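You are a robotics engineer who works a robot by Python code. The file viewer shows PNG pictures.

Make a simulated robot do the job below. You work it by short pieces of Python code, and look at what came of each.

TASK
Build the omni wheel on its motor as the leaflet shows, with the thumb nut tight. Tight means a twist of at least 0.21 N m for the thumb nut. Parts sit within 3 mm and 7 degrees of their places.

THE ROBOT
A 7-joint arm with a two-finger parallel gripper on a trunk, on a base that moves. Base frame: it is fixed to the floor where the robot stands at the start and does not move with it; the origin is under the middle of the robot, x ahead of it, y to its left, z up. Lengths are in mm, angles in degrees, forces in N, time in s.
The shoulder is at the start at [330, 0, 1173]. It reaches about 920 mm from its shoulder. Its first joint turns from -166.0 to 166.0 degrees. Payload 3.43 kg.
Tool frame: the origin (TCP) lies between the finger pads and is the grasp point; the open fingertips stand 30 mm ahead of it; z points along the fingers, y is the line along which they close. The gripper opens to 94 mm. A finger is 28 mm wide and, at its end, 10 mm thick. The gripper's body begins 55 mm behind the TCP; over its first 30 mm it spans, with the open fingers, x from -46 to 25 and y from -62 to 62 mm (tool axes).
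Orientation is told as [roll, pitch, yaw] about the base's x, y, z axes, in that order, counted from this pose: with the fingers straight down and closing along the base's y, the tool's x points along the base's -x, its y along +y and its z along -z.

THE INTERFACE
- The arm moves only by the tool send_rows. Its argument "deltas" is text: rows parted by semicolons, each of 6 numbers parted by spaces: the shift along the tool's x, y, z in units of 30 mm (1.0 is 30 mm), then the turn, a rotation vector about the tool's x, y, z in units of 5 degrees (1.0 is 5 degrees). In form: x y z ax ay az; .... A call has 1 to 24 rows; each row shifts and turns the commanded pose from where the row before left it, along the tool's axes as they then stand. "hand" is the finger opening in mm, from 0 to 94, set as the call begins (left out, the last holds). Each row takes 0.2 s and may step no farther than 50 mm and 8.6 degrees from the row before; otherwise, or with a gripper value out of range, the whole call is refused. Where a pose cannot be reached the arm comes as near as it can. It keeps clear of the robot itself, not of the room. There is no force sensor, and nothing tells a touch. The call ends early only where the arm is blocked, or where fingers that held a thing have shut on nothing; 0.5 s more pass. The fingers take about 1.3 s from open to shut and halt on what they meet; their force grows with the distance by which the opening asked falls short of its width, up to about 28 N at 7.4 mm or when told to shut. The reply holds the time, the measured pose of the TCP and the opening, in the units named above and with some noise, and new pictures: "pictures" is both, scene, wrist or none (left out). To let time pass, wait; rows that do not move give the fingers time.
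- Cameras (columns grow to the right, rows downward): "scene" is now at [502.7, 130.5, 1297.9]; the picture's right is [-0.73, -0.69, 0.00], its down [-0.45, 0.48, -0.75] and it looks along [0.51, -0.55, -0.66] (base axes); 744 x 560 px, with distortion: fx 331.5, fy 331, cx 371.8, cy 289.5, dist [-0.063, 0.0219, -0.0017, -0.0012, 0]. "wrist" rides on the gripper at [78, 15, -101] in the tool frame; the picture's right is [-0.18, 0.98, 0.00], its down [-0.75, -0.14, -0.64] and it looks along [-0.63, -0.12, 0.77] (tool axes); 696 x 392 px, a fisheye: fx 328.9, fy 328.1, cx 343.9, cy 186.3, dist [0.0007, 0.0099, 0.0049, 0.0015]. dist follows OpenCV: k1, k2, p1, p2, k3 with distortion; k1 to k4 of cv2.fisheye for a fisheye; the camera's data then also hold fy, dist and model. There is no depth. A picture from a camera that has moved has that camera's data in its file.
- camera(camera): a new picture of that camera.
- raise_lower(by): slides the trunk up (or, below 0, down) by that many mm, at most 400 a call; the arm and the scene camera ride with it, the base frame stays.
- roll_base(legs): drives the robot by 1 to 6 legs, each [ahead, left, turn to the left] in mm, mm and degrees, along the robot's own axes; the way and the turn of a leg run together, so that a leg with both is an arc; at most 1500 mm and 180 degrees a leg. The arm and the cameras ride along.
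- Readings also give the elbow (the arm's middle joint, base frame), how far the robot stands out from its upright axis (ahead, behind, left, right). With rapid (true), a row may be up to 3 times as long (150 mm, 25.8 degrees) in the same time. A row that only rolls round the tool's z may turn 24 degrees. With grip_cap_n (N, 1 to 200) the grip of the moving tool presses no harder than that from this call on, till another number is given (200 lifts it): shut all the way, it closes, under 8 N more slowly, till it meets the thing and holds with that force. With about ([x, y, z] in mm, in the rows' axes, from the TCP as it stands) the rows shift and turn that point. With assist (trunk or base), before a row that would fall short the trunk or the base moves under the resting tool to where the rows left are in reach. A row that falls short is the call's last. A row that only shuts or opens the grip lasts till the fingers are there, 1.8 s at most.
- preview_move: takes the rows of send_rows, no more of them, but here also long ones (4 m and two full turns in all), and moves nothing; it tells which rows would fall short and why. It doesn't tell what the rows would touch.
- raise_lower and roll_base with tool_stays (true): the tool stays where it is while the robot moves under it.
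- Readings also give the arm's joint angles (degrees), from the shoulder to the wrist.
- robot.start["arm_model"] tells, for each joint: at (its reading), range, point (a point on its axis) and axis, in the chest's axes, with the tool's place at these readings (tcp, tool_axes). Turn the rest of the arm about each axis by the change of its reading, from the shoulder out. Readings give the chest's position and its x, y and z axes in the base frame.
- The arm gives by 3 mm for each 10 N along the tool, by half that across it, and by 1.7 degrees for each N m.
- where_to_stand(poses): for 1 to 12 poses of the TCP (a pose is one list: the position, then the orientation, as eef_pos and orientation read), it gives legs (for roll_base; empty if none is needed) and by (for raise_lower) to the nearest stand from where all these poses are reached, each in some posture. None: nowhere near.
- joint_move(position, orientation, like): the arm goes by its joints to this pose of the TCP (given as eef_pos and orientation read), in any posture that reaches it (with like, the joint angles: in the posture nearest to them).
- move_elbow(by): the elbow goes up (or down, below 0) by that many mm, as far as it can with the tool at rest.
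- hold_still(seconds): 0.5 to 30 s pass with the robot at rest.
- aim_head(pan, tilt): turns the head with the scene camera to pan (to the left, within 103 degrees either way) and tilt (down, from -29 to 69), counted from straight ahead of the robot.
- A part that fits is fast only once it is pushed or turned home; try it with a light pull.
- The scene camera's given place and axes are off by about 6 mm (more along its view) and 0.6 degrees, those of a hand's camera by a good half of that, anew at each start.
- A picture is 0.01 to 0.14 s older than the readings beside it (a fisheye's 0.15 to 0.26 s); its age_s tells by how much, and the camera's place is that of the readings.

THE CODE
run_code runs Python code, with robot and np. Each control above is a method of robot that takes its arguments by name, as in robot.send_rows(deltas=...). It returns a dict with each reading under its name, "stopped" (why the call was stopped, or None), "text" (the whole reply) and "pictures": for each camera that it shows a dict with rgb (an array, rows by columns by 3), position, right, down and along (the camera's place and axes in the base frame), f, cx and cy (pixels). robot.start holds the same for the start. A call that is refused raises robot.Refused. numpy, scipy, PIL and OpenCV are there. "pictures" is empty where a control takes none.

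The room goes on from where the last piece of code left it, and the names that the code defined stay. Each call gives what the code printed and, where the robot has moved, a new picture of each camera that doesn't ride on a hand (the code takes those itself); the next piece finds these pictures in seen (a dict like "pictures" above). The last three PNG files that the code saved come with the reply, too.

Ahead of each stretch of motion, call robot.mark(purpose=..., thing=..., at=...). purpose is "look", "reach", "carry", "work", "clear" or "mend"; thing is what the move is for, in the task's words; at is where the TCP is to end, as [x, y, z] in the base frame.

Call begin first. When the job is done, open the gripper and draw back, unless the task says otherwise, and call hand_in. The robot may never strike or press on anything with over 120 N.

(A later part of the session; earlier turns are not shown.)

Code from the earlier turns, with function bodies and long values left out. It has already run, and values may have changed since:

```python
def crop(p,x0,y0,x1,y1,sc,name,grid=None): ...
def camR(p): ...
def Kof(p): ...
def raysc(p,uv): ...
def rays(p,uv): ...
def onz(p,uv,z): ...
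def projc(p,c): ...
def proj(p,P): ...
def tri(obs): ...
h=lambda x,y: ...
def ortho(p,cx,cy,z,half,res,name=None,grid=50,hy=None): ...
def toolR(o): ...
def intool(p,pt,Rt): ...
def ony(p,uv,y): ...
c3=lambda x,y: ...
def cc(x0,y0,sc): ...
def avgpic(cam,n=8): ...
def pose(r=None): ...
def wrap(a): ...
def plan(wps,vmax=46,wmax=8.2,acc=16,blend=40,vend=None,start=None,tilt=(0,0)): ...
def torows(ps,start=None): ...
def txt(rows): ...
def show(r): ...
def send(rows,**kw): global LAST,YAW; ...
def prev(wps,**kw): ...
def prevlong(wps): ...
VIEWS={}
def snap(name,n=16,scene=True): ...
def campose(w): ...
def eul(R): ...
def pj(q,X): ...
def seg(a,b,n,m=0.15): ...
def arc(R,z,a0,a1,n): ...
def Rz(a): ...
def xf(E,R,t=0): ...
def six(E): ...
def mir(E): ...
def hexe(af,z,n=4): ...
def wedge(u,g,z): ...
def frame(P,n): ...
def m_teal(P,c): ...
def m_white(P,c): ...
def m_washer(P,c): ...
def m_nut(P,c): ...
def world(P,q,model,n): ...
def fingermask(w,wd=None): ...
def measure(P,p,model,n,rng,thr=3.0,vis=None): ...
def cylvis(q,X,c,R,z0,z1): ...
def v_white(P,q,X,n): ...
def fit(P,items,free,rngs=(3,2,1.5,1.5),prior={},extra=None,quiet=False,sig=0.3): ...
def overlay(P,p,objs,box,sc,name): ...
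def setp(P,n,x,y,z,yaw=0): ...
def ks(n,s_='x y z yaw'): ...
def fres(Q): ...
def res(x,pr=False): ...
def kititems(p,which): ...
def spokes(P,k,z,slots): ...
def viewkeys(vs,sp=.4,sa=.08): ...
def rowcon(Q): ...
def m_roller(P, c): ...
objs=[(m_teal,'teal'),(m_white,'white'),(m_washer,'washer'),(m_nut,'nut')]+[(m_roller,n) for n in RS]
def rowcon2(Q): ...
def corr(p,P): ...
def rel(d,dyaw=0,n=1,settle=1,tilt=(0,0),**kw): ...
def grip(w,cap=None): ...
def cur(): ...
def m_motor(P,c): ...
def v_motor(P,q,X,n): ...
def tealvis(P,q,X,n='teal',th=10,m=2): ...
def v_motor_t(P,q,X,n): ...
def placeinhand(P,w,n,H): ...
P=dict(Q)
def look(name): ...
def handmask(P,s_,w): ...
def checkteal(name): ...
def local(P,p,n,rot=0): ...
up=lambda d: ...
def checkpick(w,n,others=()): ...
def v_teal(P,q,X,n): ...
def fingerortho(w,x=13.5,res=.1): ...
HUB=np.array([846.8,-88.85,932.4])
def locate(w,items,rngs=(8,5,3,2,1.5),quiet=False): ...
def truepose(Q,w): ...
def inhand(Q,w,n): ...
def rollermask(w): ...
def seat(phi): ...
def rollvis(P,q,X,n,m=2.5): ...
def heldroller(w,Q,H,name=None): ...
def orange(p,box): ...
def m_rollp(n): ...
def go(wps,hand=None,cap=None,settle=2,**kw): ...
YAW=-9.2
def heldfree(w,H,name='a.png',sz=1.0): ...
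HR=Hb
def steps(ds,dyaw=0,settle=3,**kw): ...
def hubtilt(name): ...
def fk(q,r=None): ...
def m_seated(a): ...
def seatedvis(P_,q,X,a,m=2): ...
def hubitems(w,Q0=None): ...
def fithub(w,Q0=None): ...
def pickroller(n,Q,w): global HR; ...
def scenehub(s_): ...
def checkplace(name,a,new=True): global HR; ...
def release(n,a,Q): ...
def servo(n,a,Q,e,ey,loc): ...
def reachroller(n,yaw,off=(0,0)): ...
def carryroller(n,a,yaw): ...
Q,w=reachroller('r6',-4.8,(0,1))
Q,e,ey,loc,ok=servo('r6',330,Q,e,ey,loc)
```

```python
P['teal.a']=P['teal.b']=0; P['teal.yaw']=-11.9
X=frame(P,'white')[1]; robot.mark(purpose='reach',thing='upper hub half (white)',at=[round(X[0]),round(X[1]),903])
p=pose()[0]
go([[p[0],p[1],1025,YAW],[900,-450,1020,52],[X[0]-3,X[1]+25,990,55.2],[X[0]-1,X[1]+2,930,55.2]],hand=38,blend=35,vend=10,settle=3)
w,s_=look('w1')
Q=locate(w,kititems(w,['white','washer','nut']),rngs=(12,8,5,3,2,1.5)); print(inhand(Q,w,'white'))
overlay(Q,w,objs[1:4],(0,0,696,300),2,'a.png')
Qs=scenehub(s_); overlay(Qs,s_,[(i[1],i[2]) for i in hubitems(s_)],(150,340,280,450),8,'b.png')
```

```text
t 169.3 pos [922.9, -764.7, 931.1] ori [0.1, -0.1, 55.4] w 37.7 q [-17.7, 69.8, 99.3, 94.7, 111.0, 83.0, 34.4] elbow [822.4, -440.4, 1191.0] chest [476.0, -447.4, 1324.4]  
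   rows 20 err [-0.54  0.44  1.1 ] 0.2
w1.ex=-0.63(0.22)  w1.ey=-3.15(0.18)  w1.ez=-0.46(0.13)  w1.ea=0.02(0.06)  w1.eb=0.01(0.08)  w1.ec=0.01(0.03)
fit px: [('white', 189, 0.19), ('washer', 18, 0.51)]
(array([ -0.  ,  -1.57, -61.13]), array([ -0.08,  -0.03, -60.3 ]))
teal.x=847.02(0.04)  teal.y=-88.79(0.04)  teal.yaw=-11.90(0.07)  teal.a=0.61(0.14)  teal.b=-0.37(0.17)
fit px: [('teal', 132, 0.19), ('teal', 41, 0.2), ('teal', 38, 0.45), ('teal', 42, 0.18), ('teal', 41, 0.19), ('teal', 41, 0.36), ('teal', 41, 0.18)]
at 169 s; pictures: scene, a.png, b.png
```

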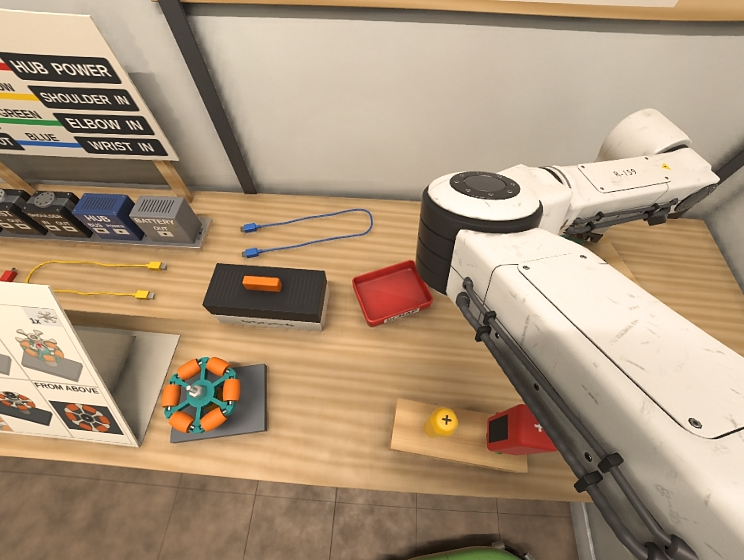

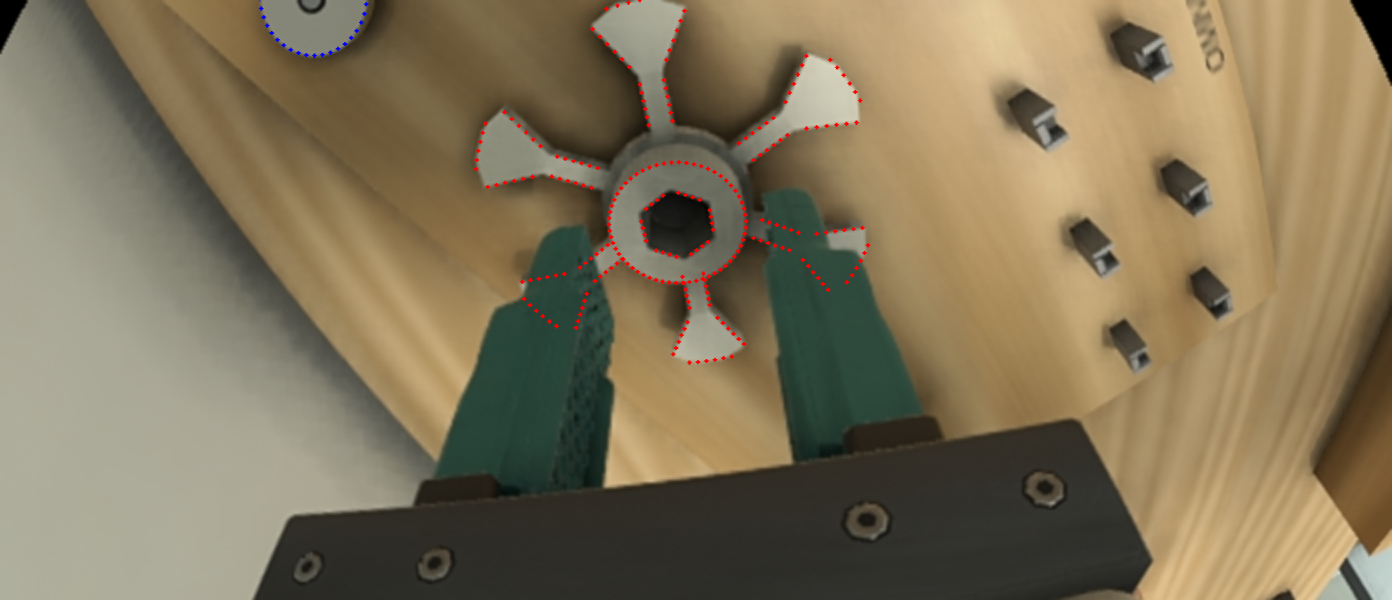

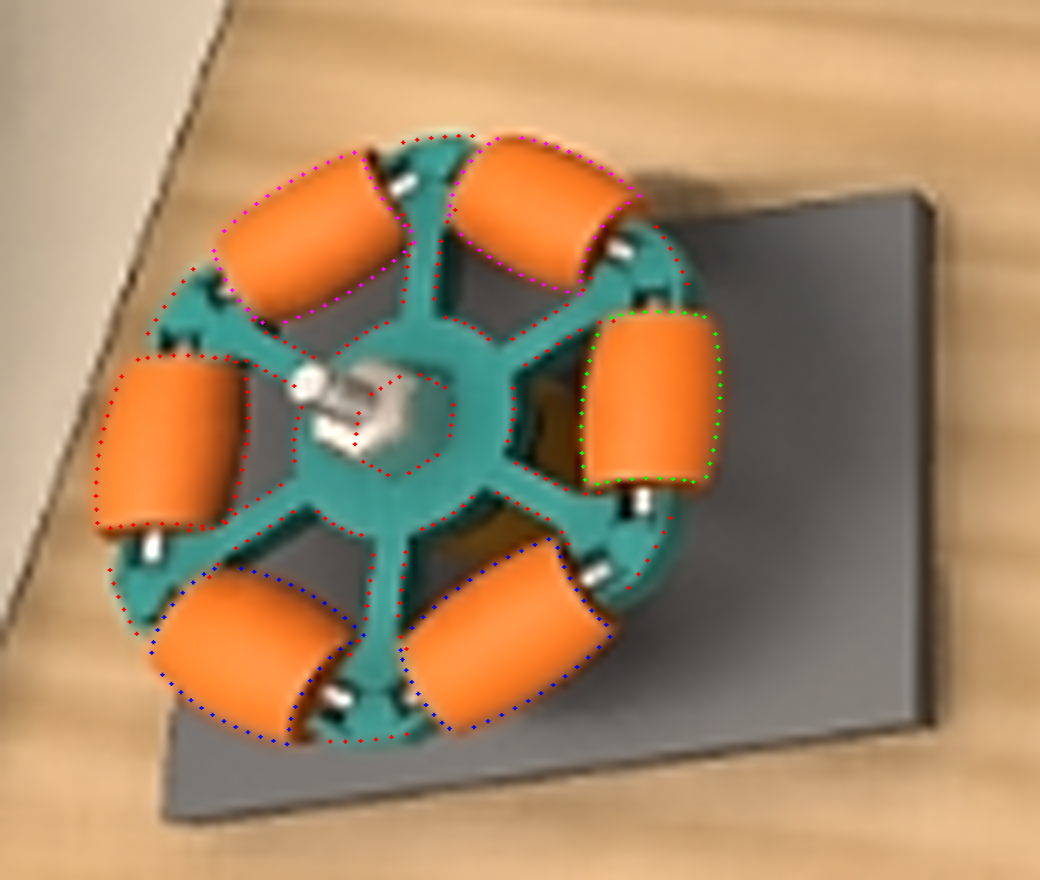

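```python
t,R=truepose(Q,w); d=frame(P,'white')[1]+[0,0,33.3]-t
steps([d*[.6,.6,.12],d*[.4,.4,.25],d*[0,0,.38],d*[0,0,.25]],-0.2,settle=2,hand=48)
w,_=look('w2'); Q=locate(w,kititems(w,['white'])); H=inhand(Q,w,'white'); print(H)
assert abs(H[0][0])<2 and abs(H[0][1])<2 and -35.5<H[0][2]<-31.3
grip(0,cap=18)
def heldwhite(w,H):
    Q=dict(P); placeinhand(Q,w,'white',H)
    vis=lambda P_,q,X,n: v_white(P_,q,X,n)&cylvis(q,X,(P_[n+'.x'],P_[n+'.y']),5.5,950,970)
    Q=fit(Q,[(w,m_white,'white',vis)],ks('white','x y z yaw a b'),rngs=(5,3,2,1.5)); H=inhand(Q,w,'white'); print('held',H); return Q,H
w,_=look('w3'); Q,HW=heldwhite(w,(H[0]*[1,0,1],H[1]))
overlay(Q,w,objs[1:2],(150,0,550,260),3,'a.png')
```

```text
t 170.7 pos [925.1, -767.1, 903.4] ori [0.0, -0.2, 54.9] w 47.8 q [-16.1, 68.1, 100.9, 90.7, 112.4, 80.3, 36.3] elbow [818.6, -449.9, 1182.8] chest [476.1, -447.4, 1324.4]  
w2.ex=0.70(0.17)  w2.ey=-1.99(0.16)  w2.ez=1.03(0.13)  w2.ea=0.09(0.06)  w2.eb=0.01(0.07)  w2.ec=0.01(0.03)
fit px: [('white', 183, 0.2)]
(array([  1.67,   3.06, -33.22]), array([ -0.12,  -0.1 , -59.85]))
Traceback (most recent call last):
  File "code63", line 5, in <module>
    assert abs(H[0][0])<2 and abs(H[0][1])<2 and -35.5<H[0][2]<-31.3
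           ^^^^^^^^^^^^^^^^^^^^^^^^^^^^^^^^^^^^^^^^^^^^^^^^^^^^^^^^^
AssertionError
at 171 s; pictures: scene
```

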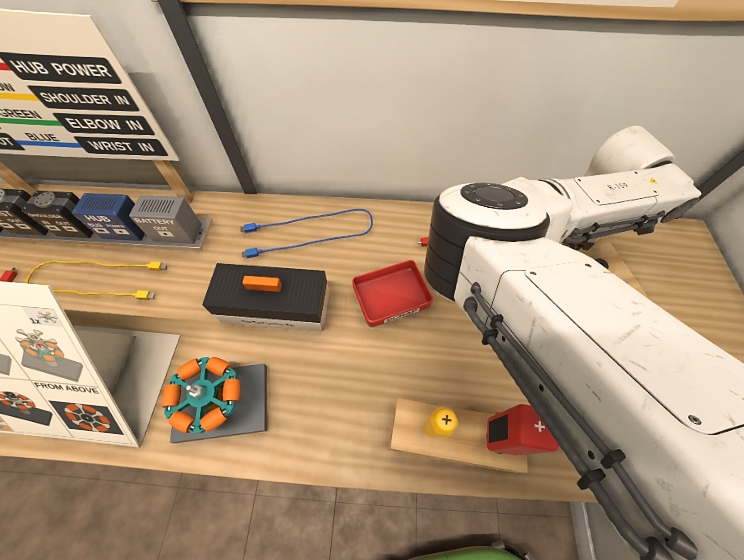

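```python
def heldwhite(w,H):
    Q=dict(P); placeinhand(Q,w,'white',H)
    vis=lambda P_,q,X,n: v_white(P_,q,X,n)&cylvis(q,X,(P_[n+'.x'],P_[n+'.y']),5.5,950,970)
    Q=fit(Q,[(w,m_white,'white',vis)],ks('white','x y z yaw a b'),rngs=(5,3,2,1.5)); H=inhand(Q,w,'white'); print('held',H); return Q,H
t,R=truepose(Q,w); d=frame(P,'white')[1]+[0,0,33.2]-t
steps([d*.7],settle=2)
w,_=look('w2b'); Q=locate(w,kititems(w,['white'])); H=inhand(Q,w,'white'); print(H)
assert abs(H[0][0])<2 and abs(H[0][1])<1.7 and -35.5<H[0][2]<-31.3
grip(0,cap=18)
w,_=look('w3'); Q,HW=heldwhite(w,(H[0]*[1,0,1],H[1]))
overlay(Q,w,objs[1:2],(150,0,550,260),3,'a.png')
```

```text
t 171.4 pos [924.9, -765.3, 902.5] ori [0.0, -0.1, 54.9] w 47.8 q [-16.6, 68.0, 101.1, 91.3, 112.5, 80.3, 36.1] elbow [819.0, -445.6, 1179.8] chest [476.0, -447.4, 1324.4]  
w2b.ex=1.16(0.17)  w2b.ey=-1.79(0.16)  w2b.ez=-0.77(0.13)  w2b.ea=-0.00(0.06)  w2b.eb=0.04(0.07)  w2b.ec=0.17(0.03)
fit px: [('white', 184, 0.2)]
(array([  0.01,   0.99, -32.32]), array([ -0.14,  -0.  , -59.87]))
t 172.8 pos [925.2, -765.4, 902.7] ori [0.1, -0.1, 54.9] w 29.3 q [-16.6, 68.1, 101.0, 91.2, 112.4, 80.3, 36.2] elbow [816.7, -443.6, 1177.4] chest [476.0, -447.4, 1324.4]  
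white.x=924.60(0.04)  white.y=-766.03(0.04)  white.z=871.16(0.08)  white.yaw=-5.19(0.04)  white.a=0.04(0.08)  white.b=0.02(0.10)
fit px: [('white', 155, 0.22)]
held (array([ -0.02,   0.06, -32.36]), array([ -0.12,  -0.03, -60.03]))
at 173 s; pictures: scene, a.png
```

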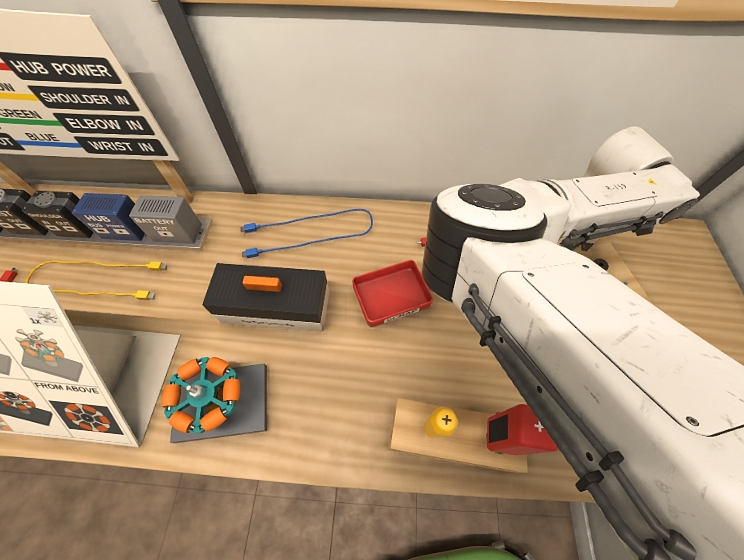

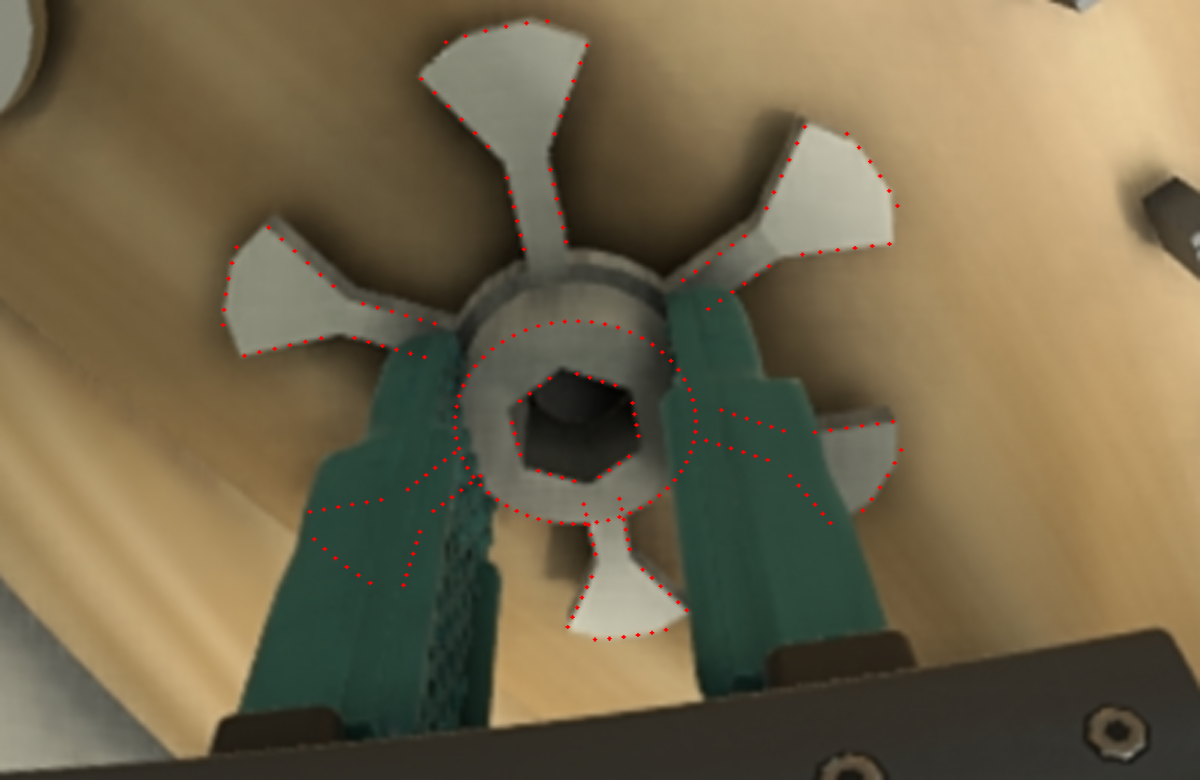

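```python
robot.mark(purpose='carry',thing='upper hub half (white)',at=[847,-88,970])
x,y=pose()[0][:2]; yw=49.0
go([[x,y,985,YAW],[885,-430,1035,52],[846,-88.5,1045,yw],[846,-88.5,1015,yw]],blend=35,acc=12,vend=12,settle=3)
def checkwhite(name,new=True):
    w=look(name)[0] if new else VIEWS[name]['w']
    Q0,H=heldwhite(w,HW); c=(Q0['white.x'],Q0['white.y']); z=Q0['white.z']
    def wrapv(v): return lambda P_,q,X,n: v(P_,q,X,n)&tealvis(Q0,q,X,'white',5.5,1.5)&cylvis(q,X,c,18.5,z-5,z+13.5)
    it=[(i[0],i[1],i[2],wrapv(i[3])) for i in hubitems(w)]
    pr={'teal.yaw':(P['teal.yaw'],2),'teal.z':(HUB[2],2)}
    Q=fit(Q0,it,ks('teal','x y z'),rngs=(9,7,5),prior=pr,quiet=True,sig=1.5)
    Q=fit(Q,it,ks('teal'),rngs=(5,3,2,1.5),prior=pr,sig=.5)
    e=frame(Q,'white')[1]-frame(Q,'teal')[1]; ey=Q['white.yaw']-Q['teal.yaw']; print('>>> white-teal',e,'yaw %.2f'%ey)
    Qt=fit(Q,it[:1],ks('teal','x y yaw'),rngs=(2,1.5),prior={k:(Q[k],1) for k in ks('teal','x y yaw')})
    overlay(Q,w,[(m_white,'white')]+[(i[1],i[2]) for i in it],(180,0,520,240),4,'a.png'); crop(w,200,0,500,230,4,'b.png')
    return Q,e,ey,H
Q,e,ey,H=checkwhite('w4')
```

```text
t 178.0 pos [843.4, -88.0, 1012.9] ori [-0.2, -0.1, 49.1] w 29.3 q [-101.7, 84.2, 102.1, 109.1, 99.6, 80.3, 112.0] elbow [502.3, -78.6, 1275.9] chest [476.0, -447.1, 1324.0]  
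   rows 21 err [-2.6  0.5 -2.1] 0.1
white.x=841.59(0.04)  white.y=-87.30(0.04)  white.z=979.51(0.09)  white.yaw=-10.94(0.04)  white.a=-0.17(0.09)  white.b=-0.13(0.10)
fit px: [('white', 160, 0.28)]
held (array([  0.04,   0.08, -32.37]), array([ -0.12,   0.06, -60.  ]))
teal.x=844.99(0.07)  teal.y=-87.03(0.05)  teal.z=932.18(0.17)  teal.yaw=-11.99(0.08)
fit px: [('teal', 45, 0.22), ('teal', 23, 0.3), ('teal', 29, 0.2), ('teal', 17, 0.51), ('teal', 17, 0.38)]
>>> white-teal [-3.4  -0.28 47.33] yaw 1.05
teal.x=844.83(0.05)  teal.y=-86.89(0.05)  teal.yaw=-11.90(0.10)
fit px: [('teal', 45, 0.16)]
at 178 s; pictures: scene, a.png, b.png
```

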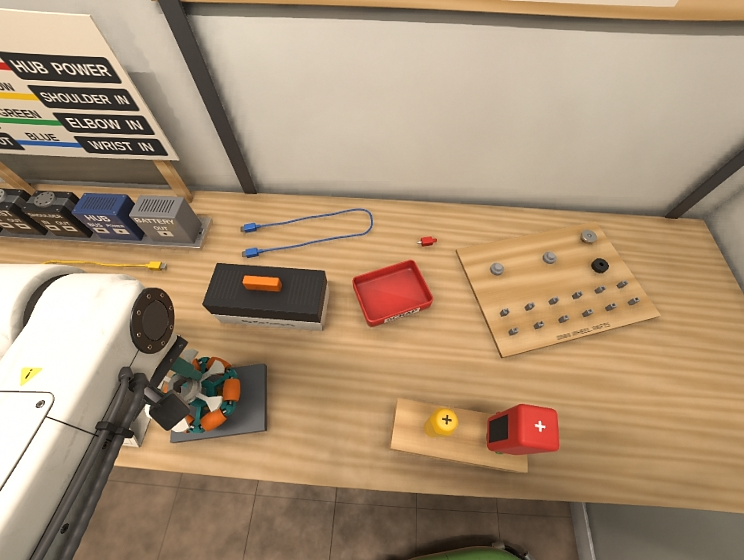

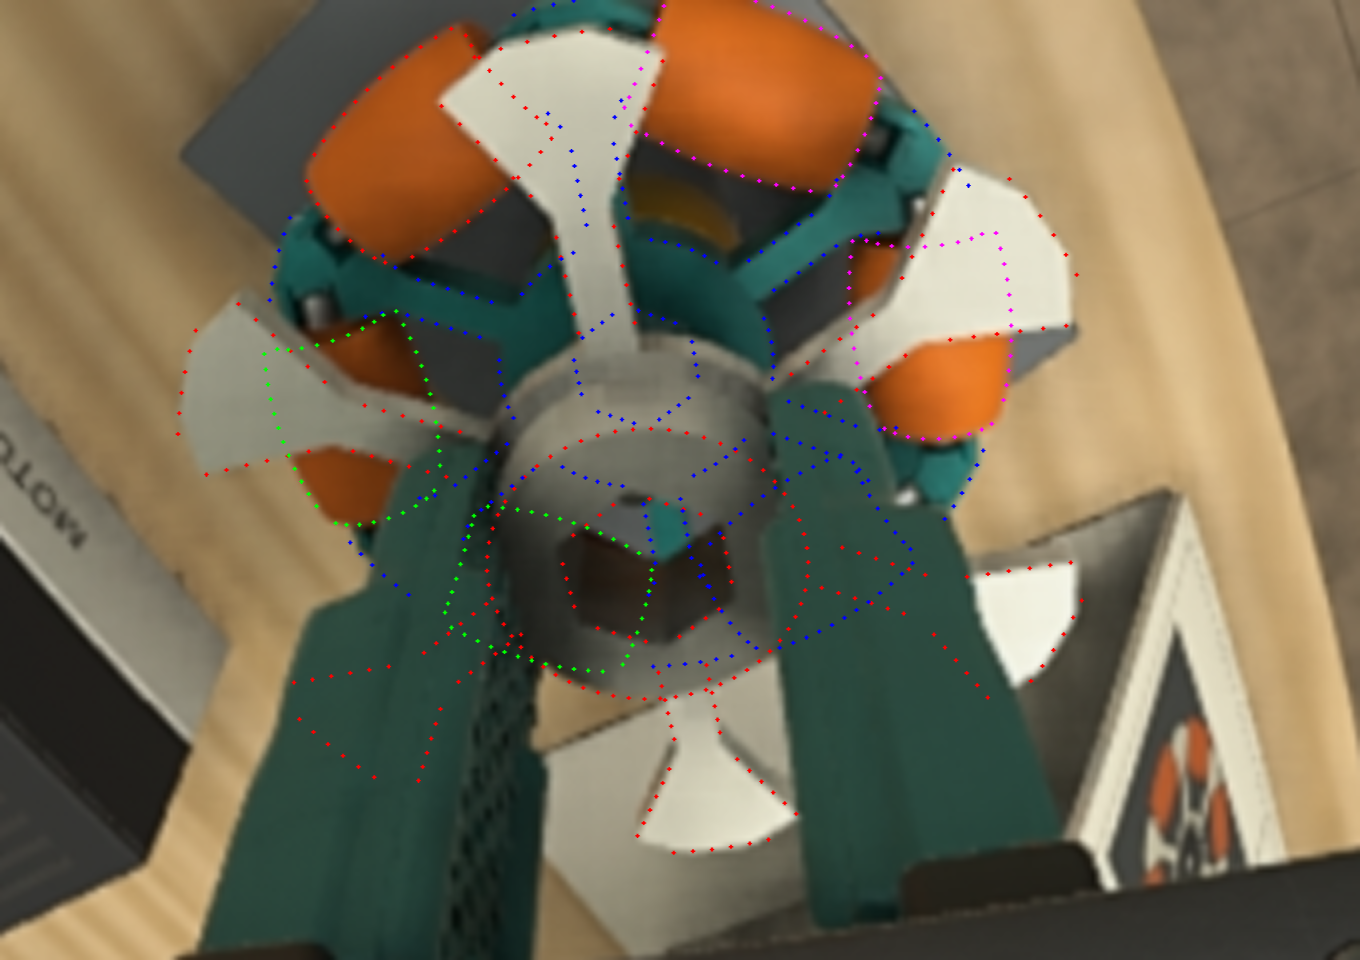

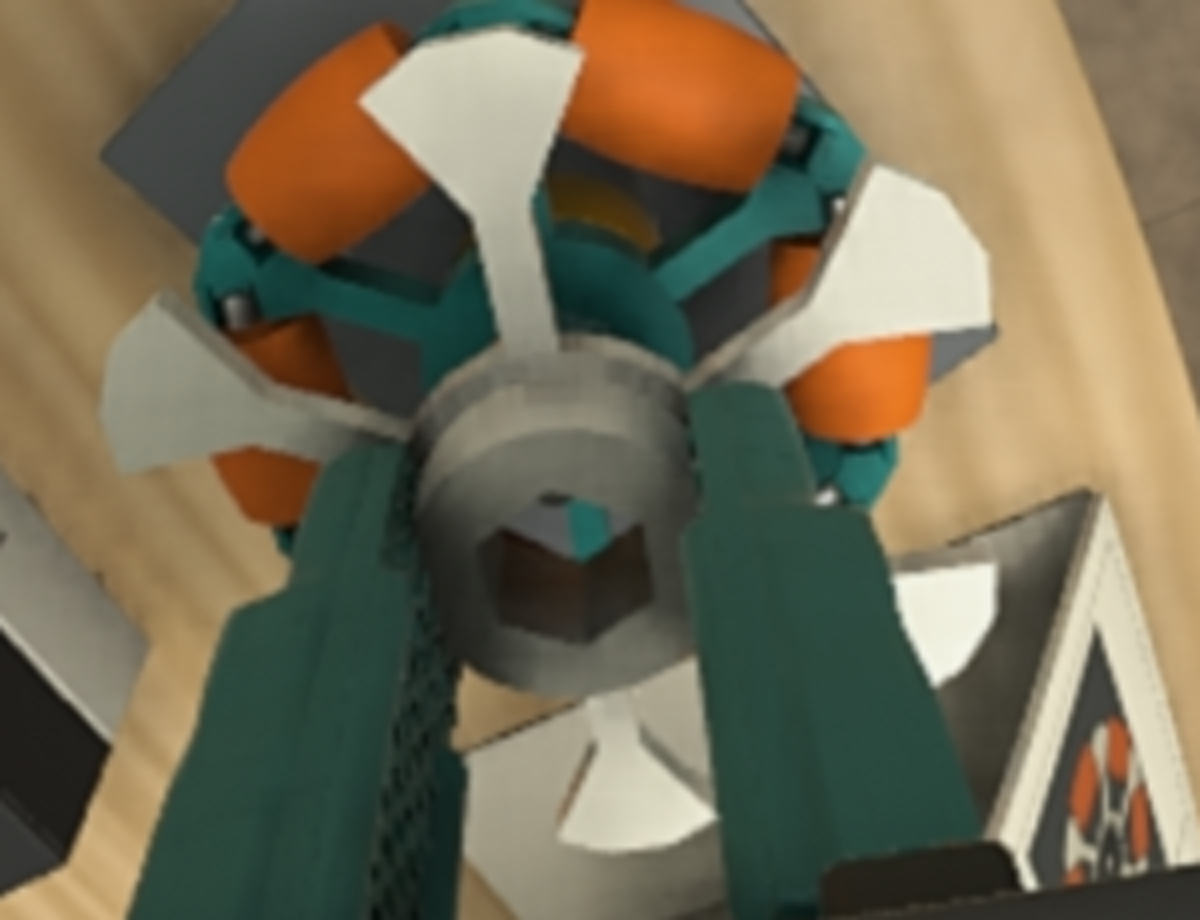

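```python
steps([[2.9,0.3,-2],[0,0,-7],[0,0,-8],[0,0,-4]],0.1)
Q,e,ey,H=checkwhite('w5')
```

```text
t 179.5 pos [846.4, -87.1, 992.2] ori [-0.2, -0.1, 49.1] w 29.3 q [-100.8, 82.7, 103.8, 107.2, 101.3, 78.9, 112.4] elbow [508.5, -82.2, 1265.2] chest [476.0, -447.2, 1324.0]  
white.x=847.10(0.04)  white.y=-86.43(0.04)  white.z=958.47(0.08)  white.yaw=-10.88(0.04)  white.a=-0.15(0.08)  white.b=-0.05(0.10)
fit px: [('white', 161, 0.21)]
held (array([  0.08,   0.07, -32.43]), array([ -0.08,   0.11, -59.99]))
teal.x=846.24(0.06)  teal.y=-87.26(0.05)  teal.z=931.47(0.13)  teal.yaw=-12.05(0.07)
fit px: [('teal', 42, 0.2), ('teal', 24, 0.28), ('teal', 5, 0.3), ('teal', 29, 0.26), ('teal', 3, 0.21), ('teal', 15, 0.33), ('teal', 10, 0.41)]
>>> white-teal [ 0.86  0.83 27.  ] yaw 1.16
teal.x=846.08(0.09)  teal.y=-87.11(0.08)  teal.yaw=-11.87(0.14)
fit px: [('teal', 43, 0.2)]
at 180 s; pictures: scene, a.png, b.png
```

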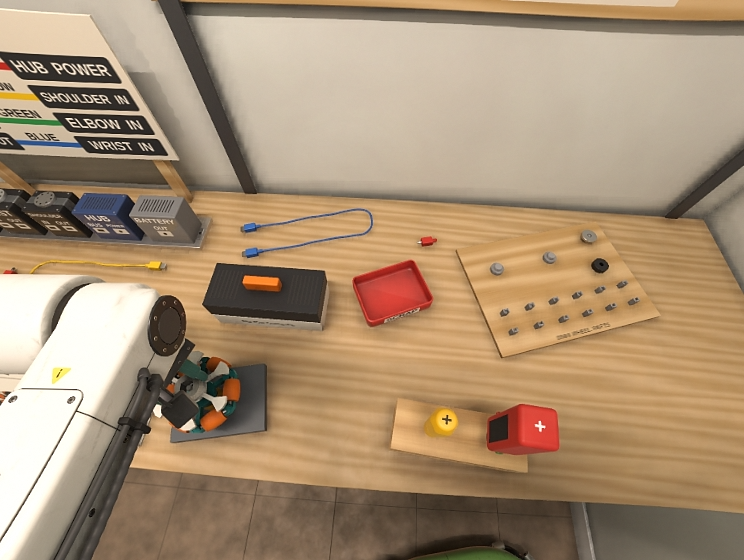

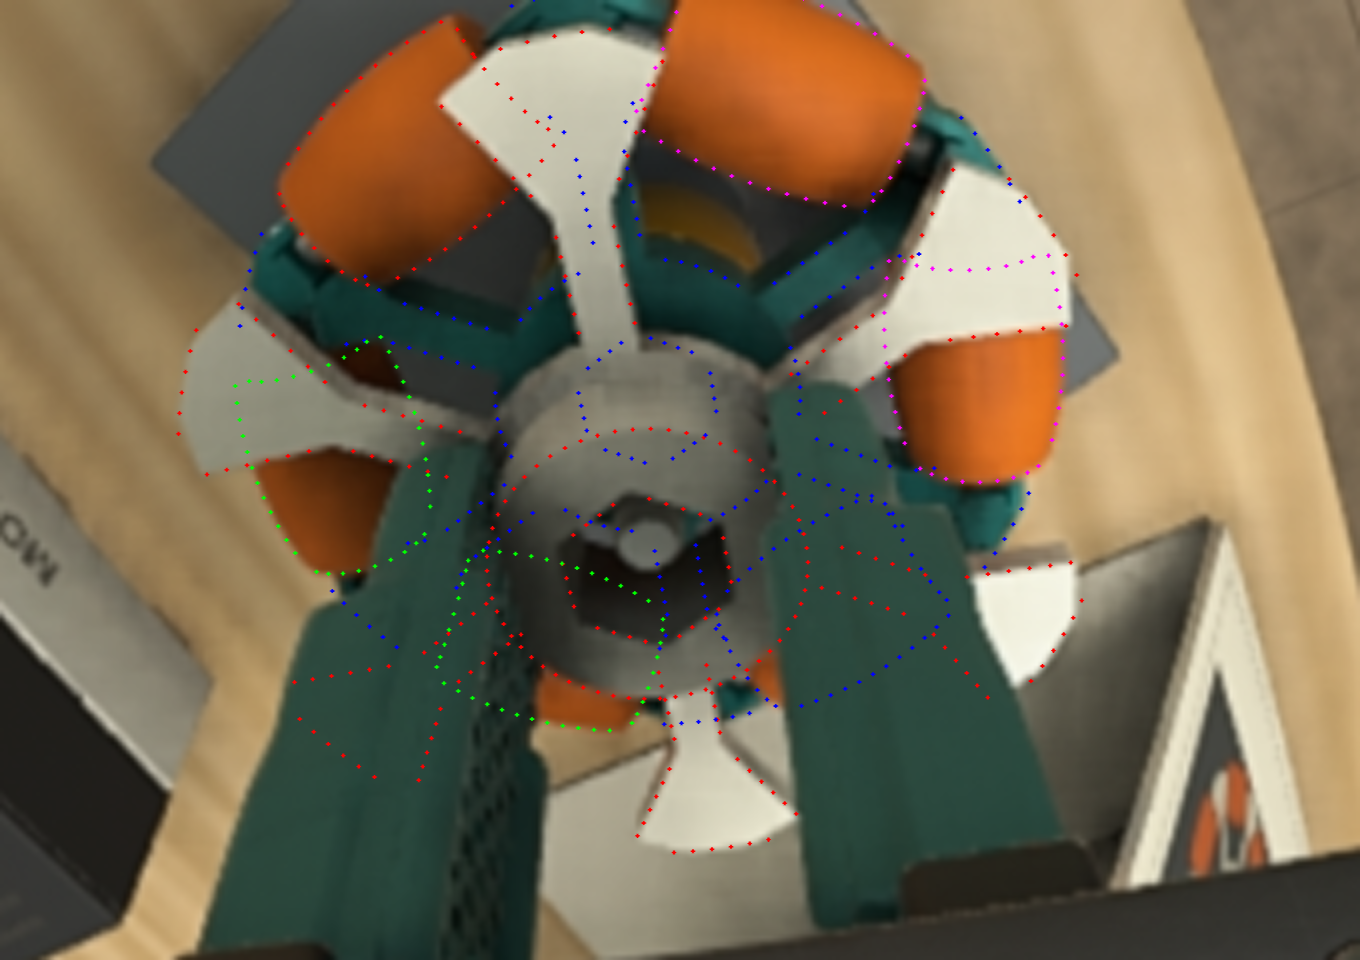

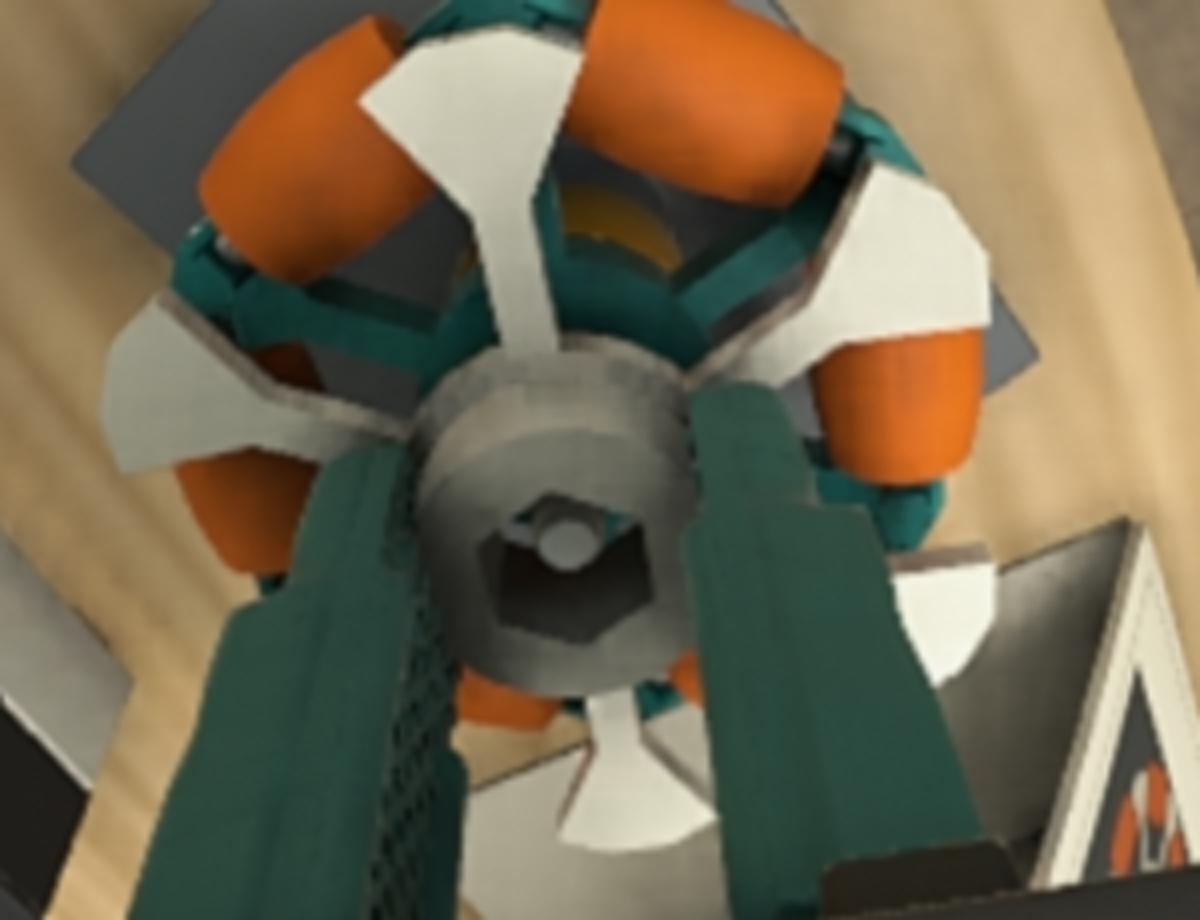

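```python
steps([[-0.6,-0.5,-1.5],[0,0,-2],[0,0,-2],[0,0,-2]],0)
Q,e,ey,H=checkwhite('w6')
if e[2]<20.8 and np.hypot(*e[:2])<.9:
    steps([[-e[0]*.5,-e[1]*.5,(14-e[2])/2],[0,0,(14-e[2])/2]],-(ey-.1))
    Q,e,ey,H=checkwhite('w7')
```

```text
t 181.0 pos [844.5, -88.4, 985.1] ori [-0.2, -0.1, 49.1] w 29.3 q [-100.9, 82.2, 104.5, 107.2, 102.0, 78.4, 112.2] elbow [508.8, -81.3, 1264.7] chest [476.0, -447.1, 1324.0]  
white.x=845.31(0.05)  white.y=-87.88(0.04)  white.z=952.90(0.09)  white.yaw=-10.82(0.04)  white.a=0.00(0.09)  white.b=-0.23(0.10)
fit px: [('white', 159, 0.21)]
held (array([  0.09,   0.06, -32.47]), array([ -0.04,   0.09, -59.99]))
teal.x=845.80(0.05)  teal.y=-87.42(0.05)  teal.z=932.67(0.12)  teal.yaw=-11.94(0.07)
fit px: [('teal', 22, 0.16), ('teal', 29, 0.19), ('teal', 8, 0.21), ('teal', 30, 0.38), ('teal', 4, 0.28), ('teal', 16, 0.35), ('teal', 8, 0.55)]
>>> white-teal [-0.49 -0.45 20.23] yaw 1.13
teal.x=845.42(0.11)  teal.y=-87.01(0.08)  teal.yaw=-11.49(0.17)
fit px: [('teal', 26, 0.22)]
t 182.1 pos [847.2, -86.7, 980.3] ori [-0.2, -0.1, 48.3] w 29.3 q [-100.7, 81.8, 105.1, 106.6, 102.5, 77.9, 113.2] elbow [508.0, -83.2, 1257.9] chest [475.9, -447.2, 1324.0]  
white.x=845.77(0.05)  white.y=-87.73(0.04)  white.z=946.87(0.09)  white.yaw=-11.66(0.04)  white.a=-0.06(0.09)  white.b=-0.15(0.10)
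fit px: [('white', 151, 0.22)]
held (array([  0.14,   0.06, -32.54]), array([ -0.06,   0.04, -59.99]))
teal.x=845.77(0.05)  teal.y=-87.91(0.05)  teal.z=932.56(0.12)  teal.yaw=-12.02(0.08)
fit px: [('teal', 22, 0.29), ('teal', 22, 0.42), ('teal', 9, 0.19), ('teal', 30, 0.36), ('teal', 4, 0.56), ('teal', 16, 0.36), ('teal', 8, 0.54)]
>>> white-teal [ 0.    0.18 14.31] yaw 0.36
teal.x=845.75(0.12)  teal.y=-87.50(0.08)  teal.yaw=-11.83(0.24)
fit px: [('teal', 23, 0.18)]
at 182 s; pictures: scene, a.png, b.png
```

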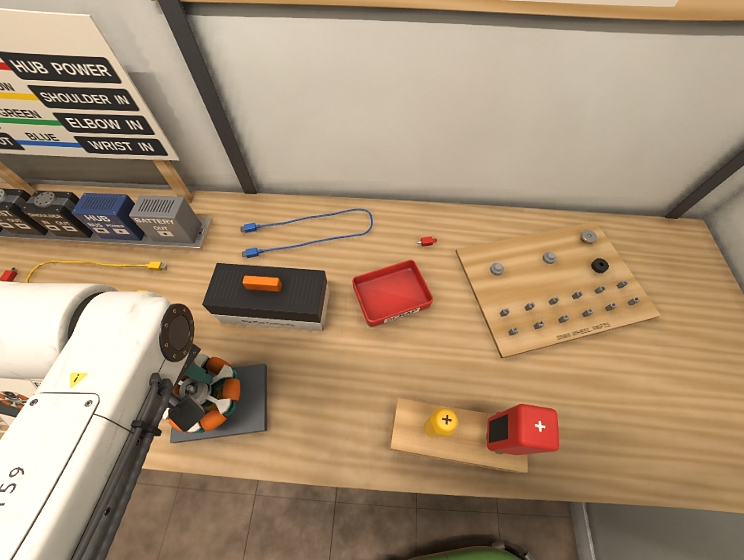

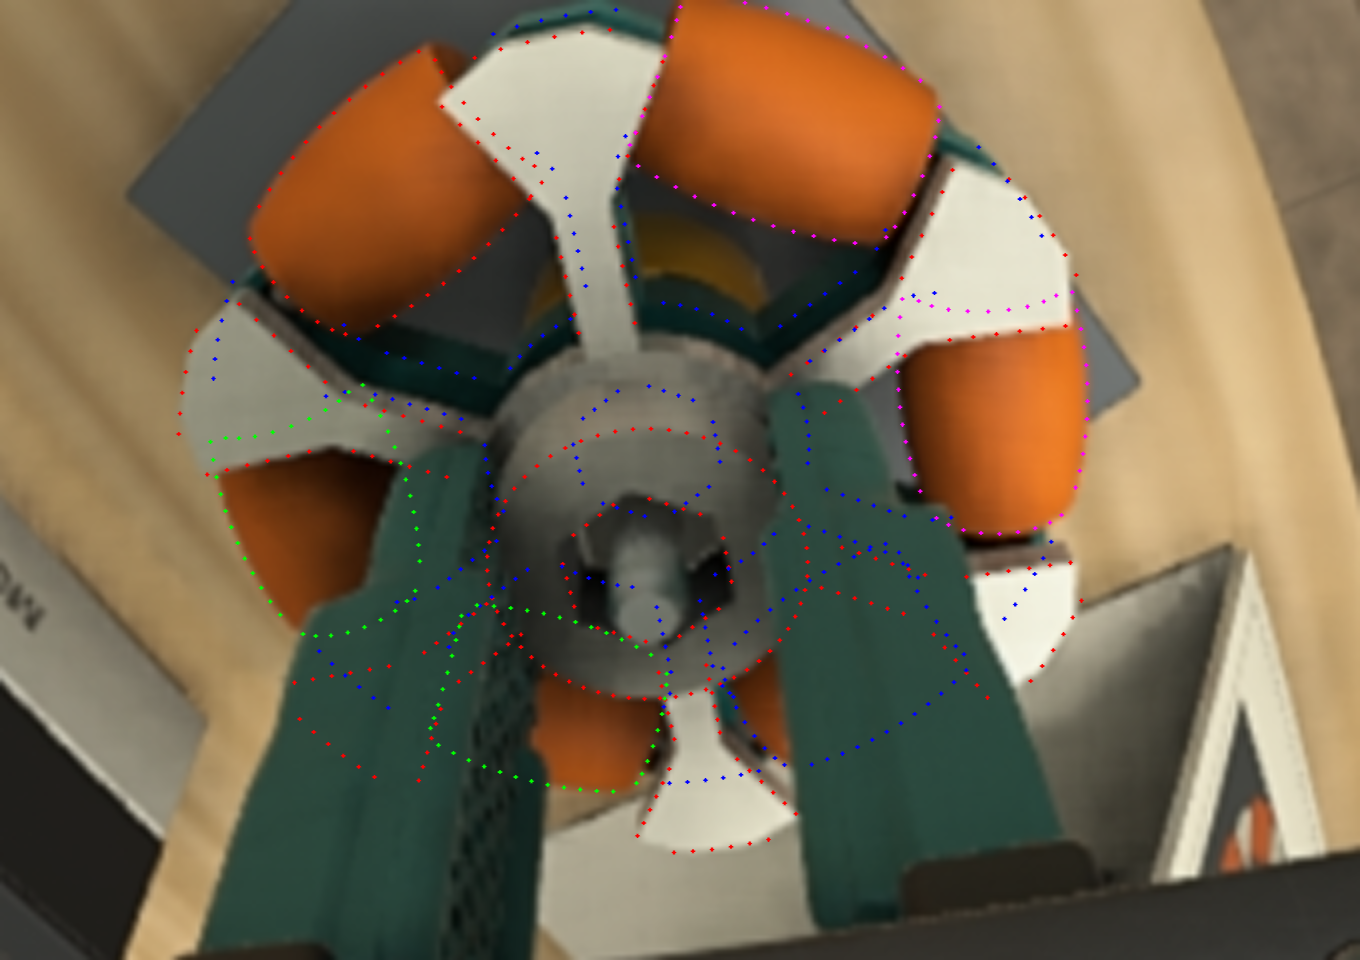

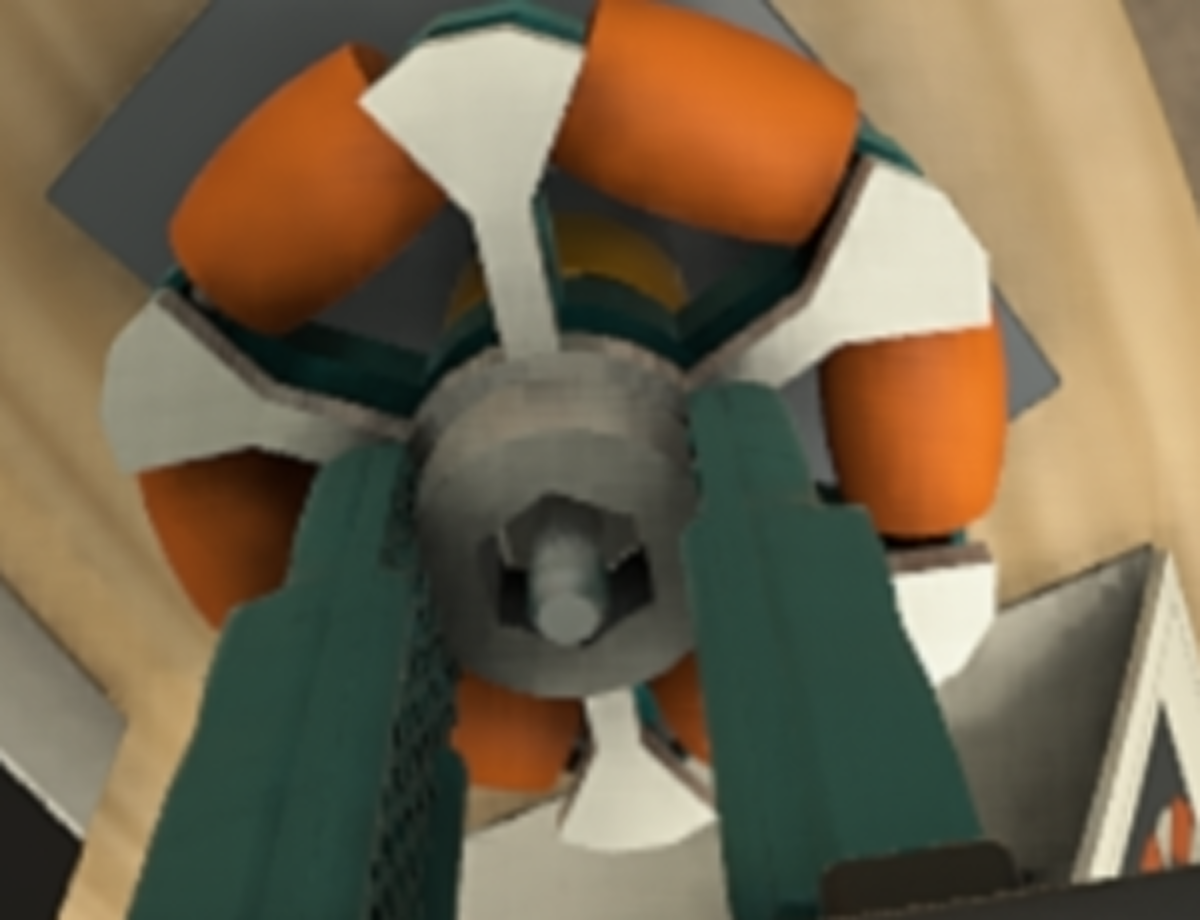

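```python
steps([[0,0,-1.5],[0,0,-2],[0,0,-2.5],[0,0,-2.5]],-0.25,settle=2)
Q,e,ey,H=checkwhite('w8')
```

```text
t 183.4 pos [846.0, -87.7, 972.2] ori [-0.2, 0.1, 47.7] w 29.3 q [-100.5, 81.3, 105.7, 105.9, 102.8, 77.3, 114.1] elbow [509.3, -83.8, 1256.3] chest [475.9, -447.3, 1324.0]  
white.x=845.79(0.05)  white.y=-86.20(0.04)  white.z=940.22(0.09)  white.yaw=-12.20(0.04)  white.a=-0.40(0.09)  white.b=-0.14(0.10)
fit px: [('white', 144, 0.2)]
held (array([  0.01,   0.05, -32.31]), array([ -0.12,  -0.02, -60.04]))
teal.x=845.86(0.05)  teal.y=-86.62(0.05)  teal.z=933.23(0.13)  teal.yaw=-11.91(0.18)
fit px: [('teal', 22, 0.43), ('teal', 3, 0.24), ('teal', 22, 0.22), ('teal', 14, 0.37), ('teal', 11, 0.43)]
>>> white-teal [-0.07  0.43  6.99] yaw -0.29
teal.x=845.86(1.00)  teal.y=-86.62(1.00)  teal.yaw=-11.91(1.00)
fit px: []
at 183 s; pictures: scene, a.png, b.png
```

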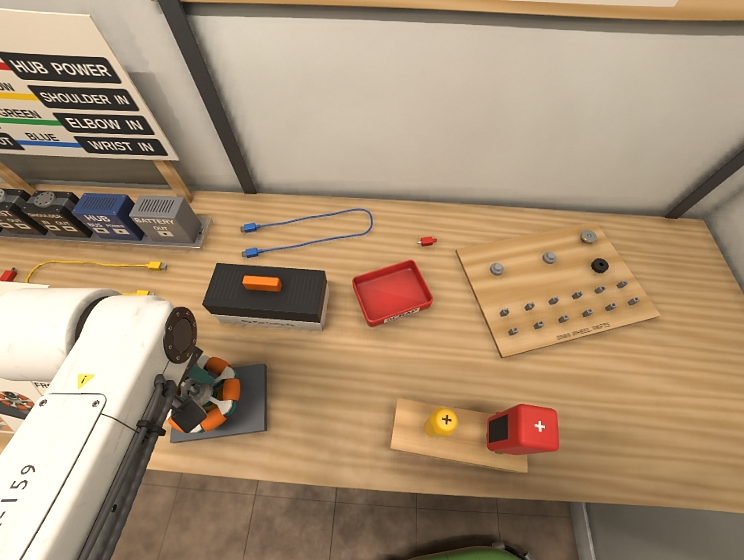

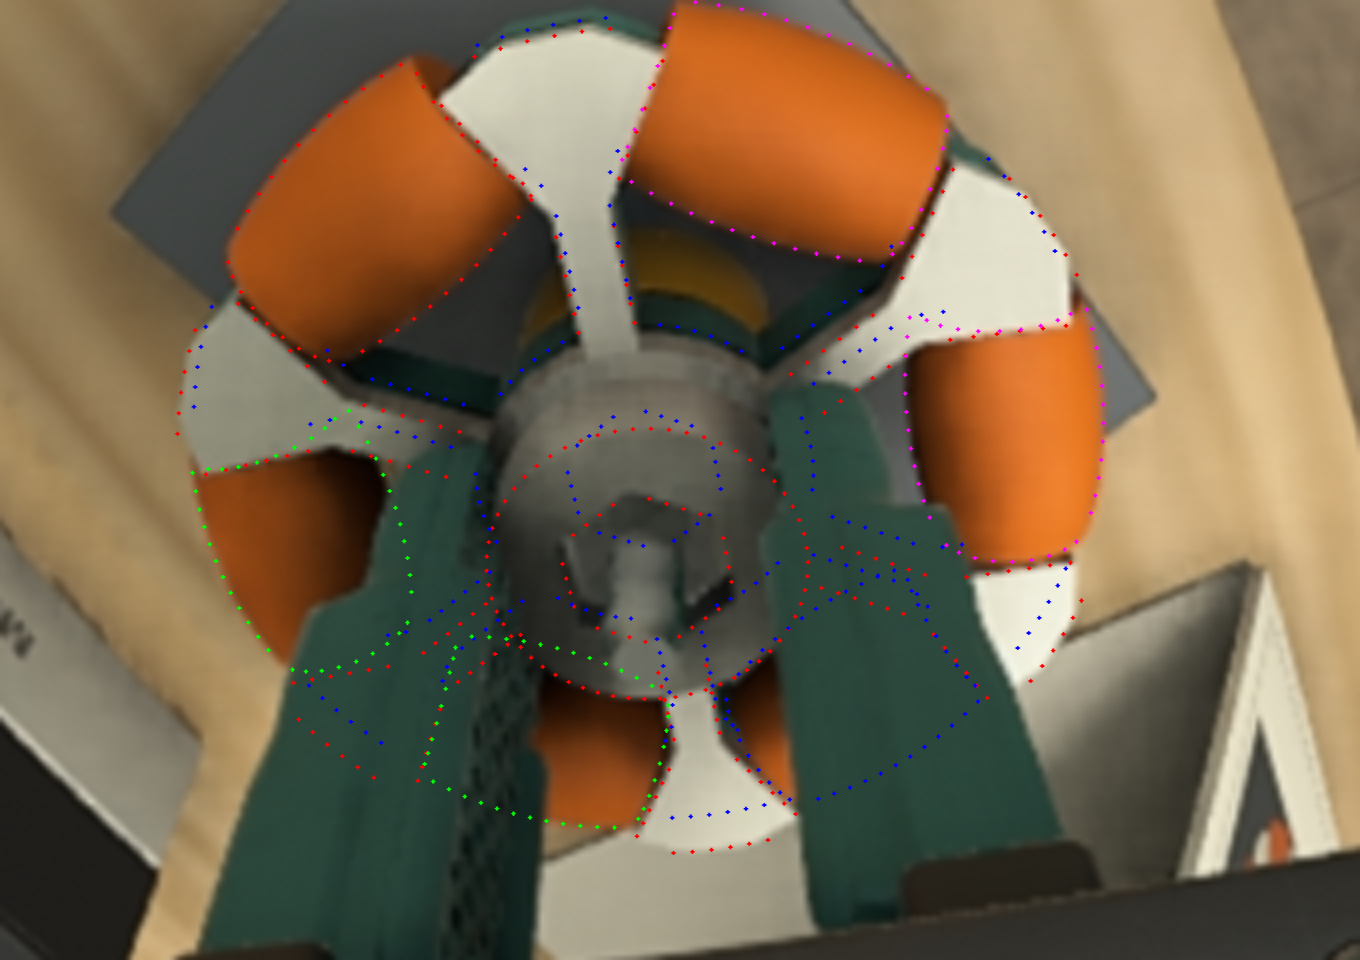

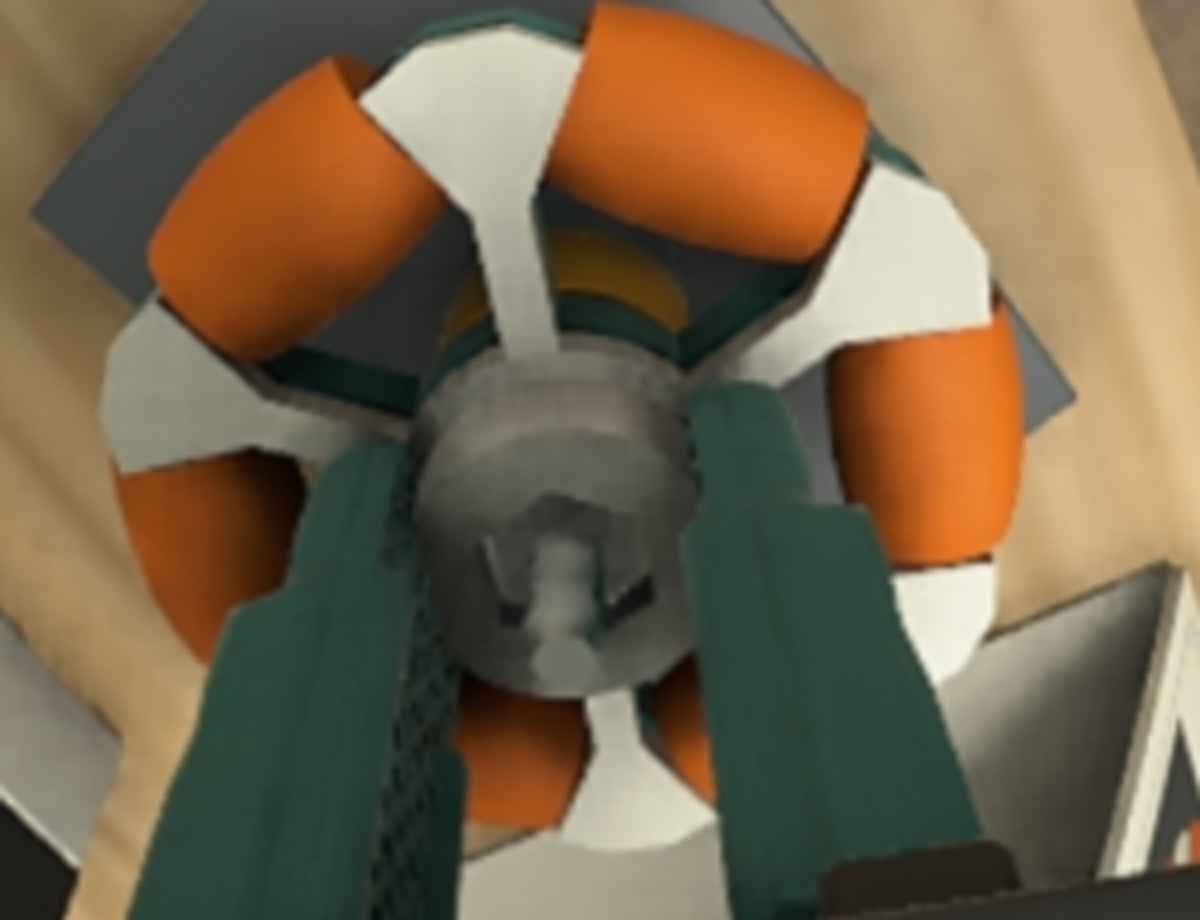

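```python
robot.mark(purpose='work',thing='upper hub half (white)',at=[846,-88,969])
steps([[0,0,-2],[0,0,-1.5],[0,0,-1.5]],0,settle=2)
Q,e,ey,H=checkwhite('w9')
```

```text
t 184.5 pos [844.4, -87.3, 970.2] ori [-0.1, -0.1, 47.8] w 29.3 q [-100.4, 81.1, 106.0, 105.9, 103.3, 77.2, 113.8] elbow [510.3, -81.8, 1256.5] chest [475.7, -447.2, 1324.1]  
white.x=845.97(0.04)  white.y=-86.10(0.04)  white.z=937.69(0.09)  white.yaw=-12.05(0.04)  white.a=-0.03(0.09)  white.b=-0.10(0.10)
fit px: [('white', 142, 0.32)]
held (array([  0.04,   0.05, -32.34]), array([ -0.09,   0.05, -60.  ]))
teal.x=846.04(0.05)  teal.y=-86.51(0.04)  teal.z=932.85(0.11)  teal.yaw=-11.84(0.07)
fit px: [('teal', 27, 0.38), ('teal', 7, 0.86), ('teal', 31, 0.39), ('teal', 4, 0.21), ('teal', 23, 0.48), ('teal', 13, 0.39)]
>>> white-teal [-0.08  0.4   4.83] yaw -0.21
teal.x=846.04(1.00)  teal.y=-86.51(1.00)  teal.yaw=-11.84(1.00)
fit px: []
at 185 s; pictures: scene, a.png, b.png
```

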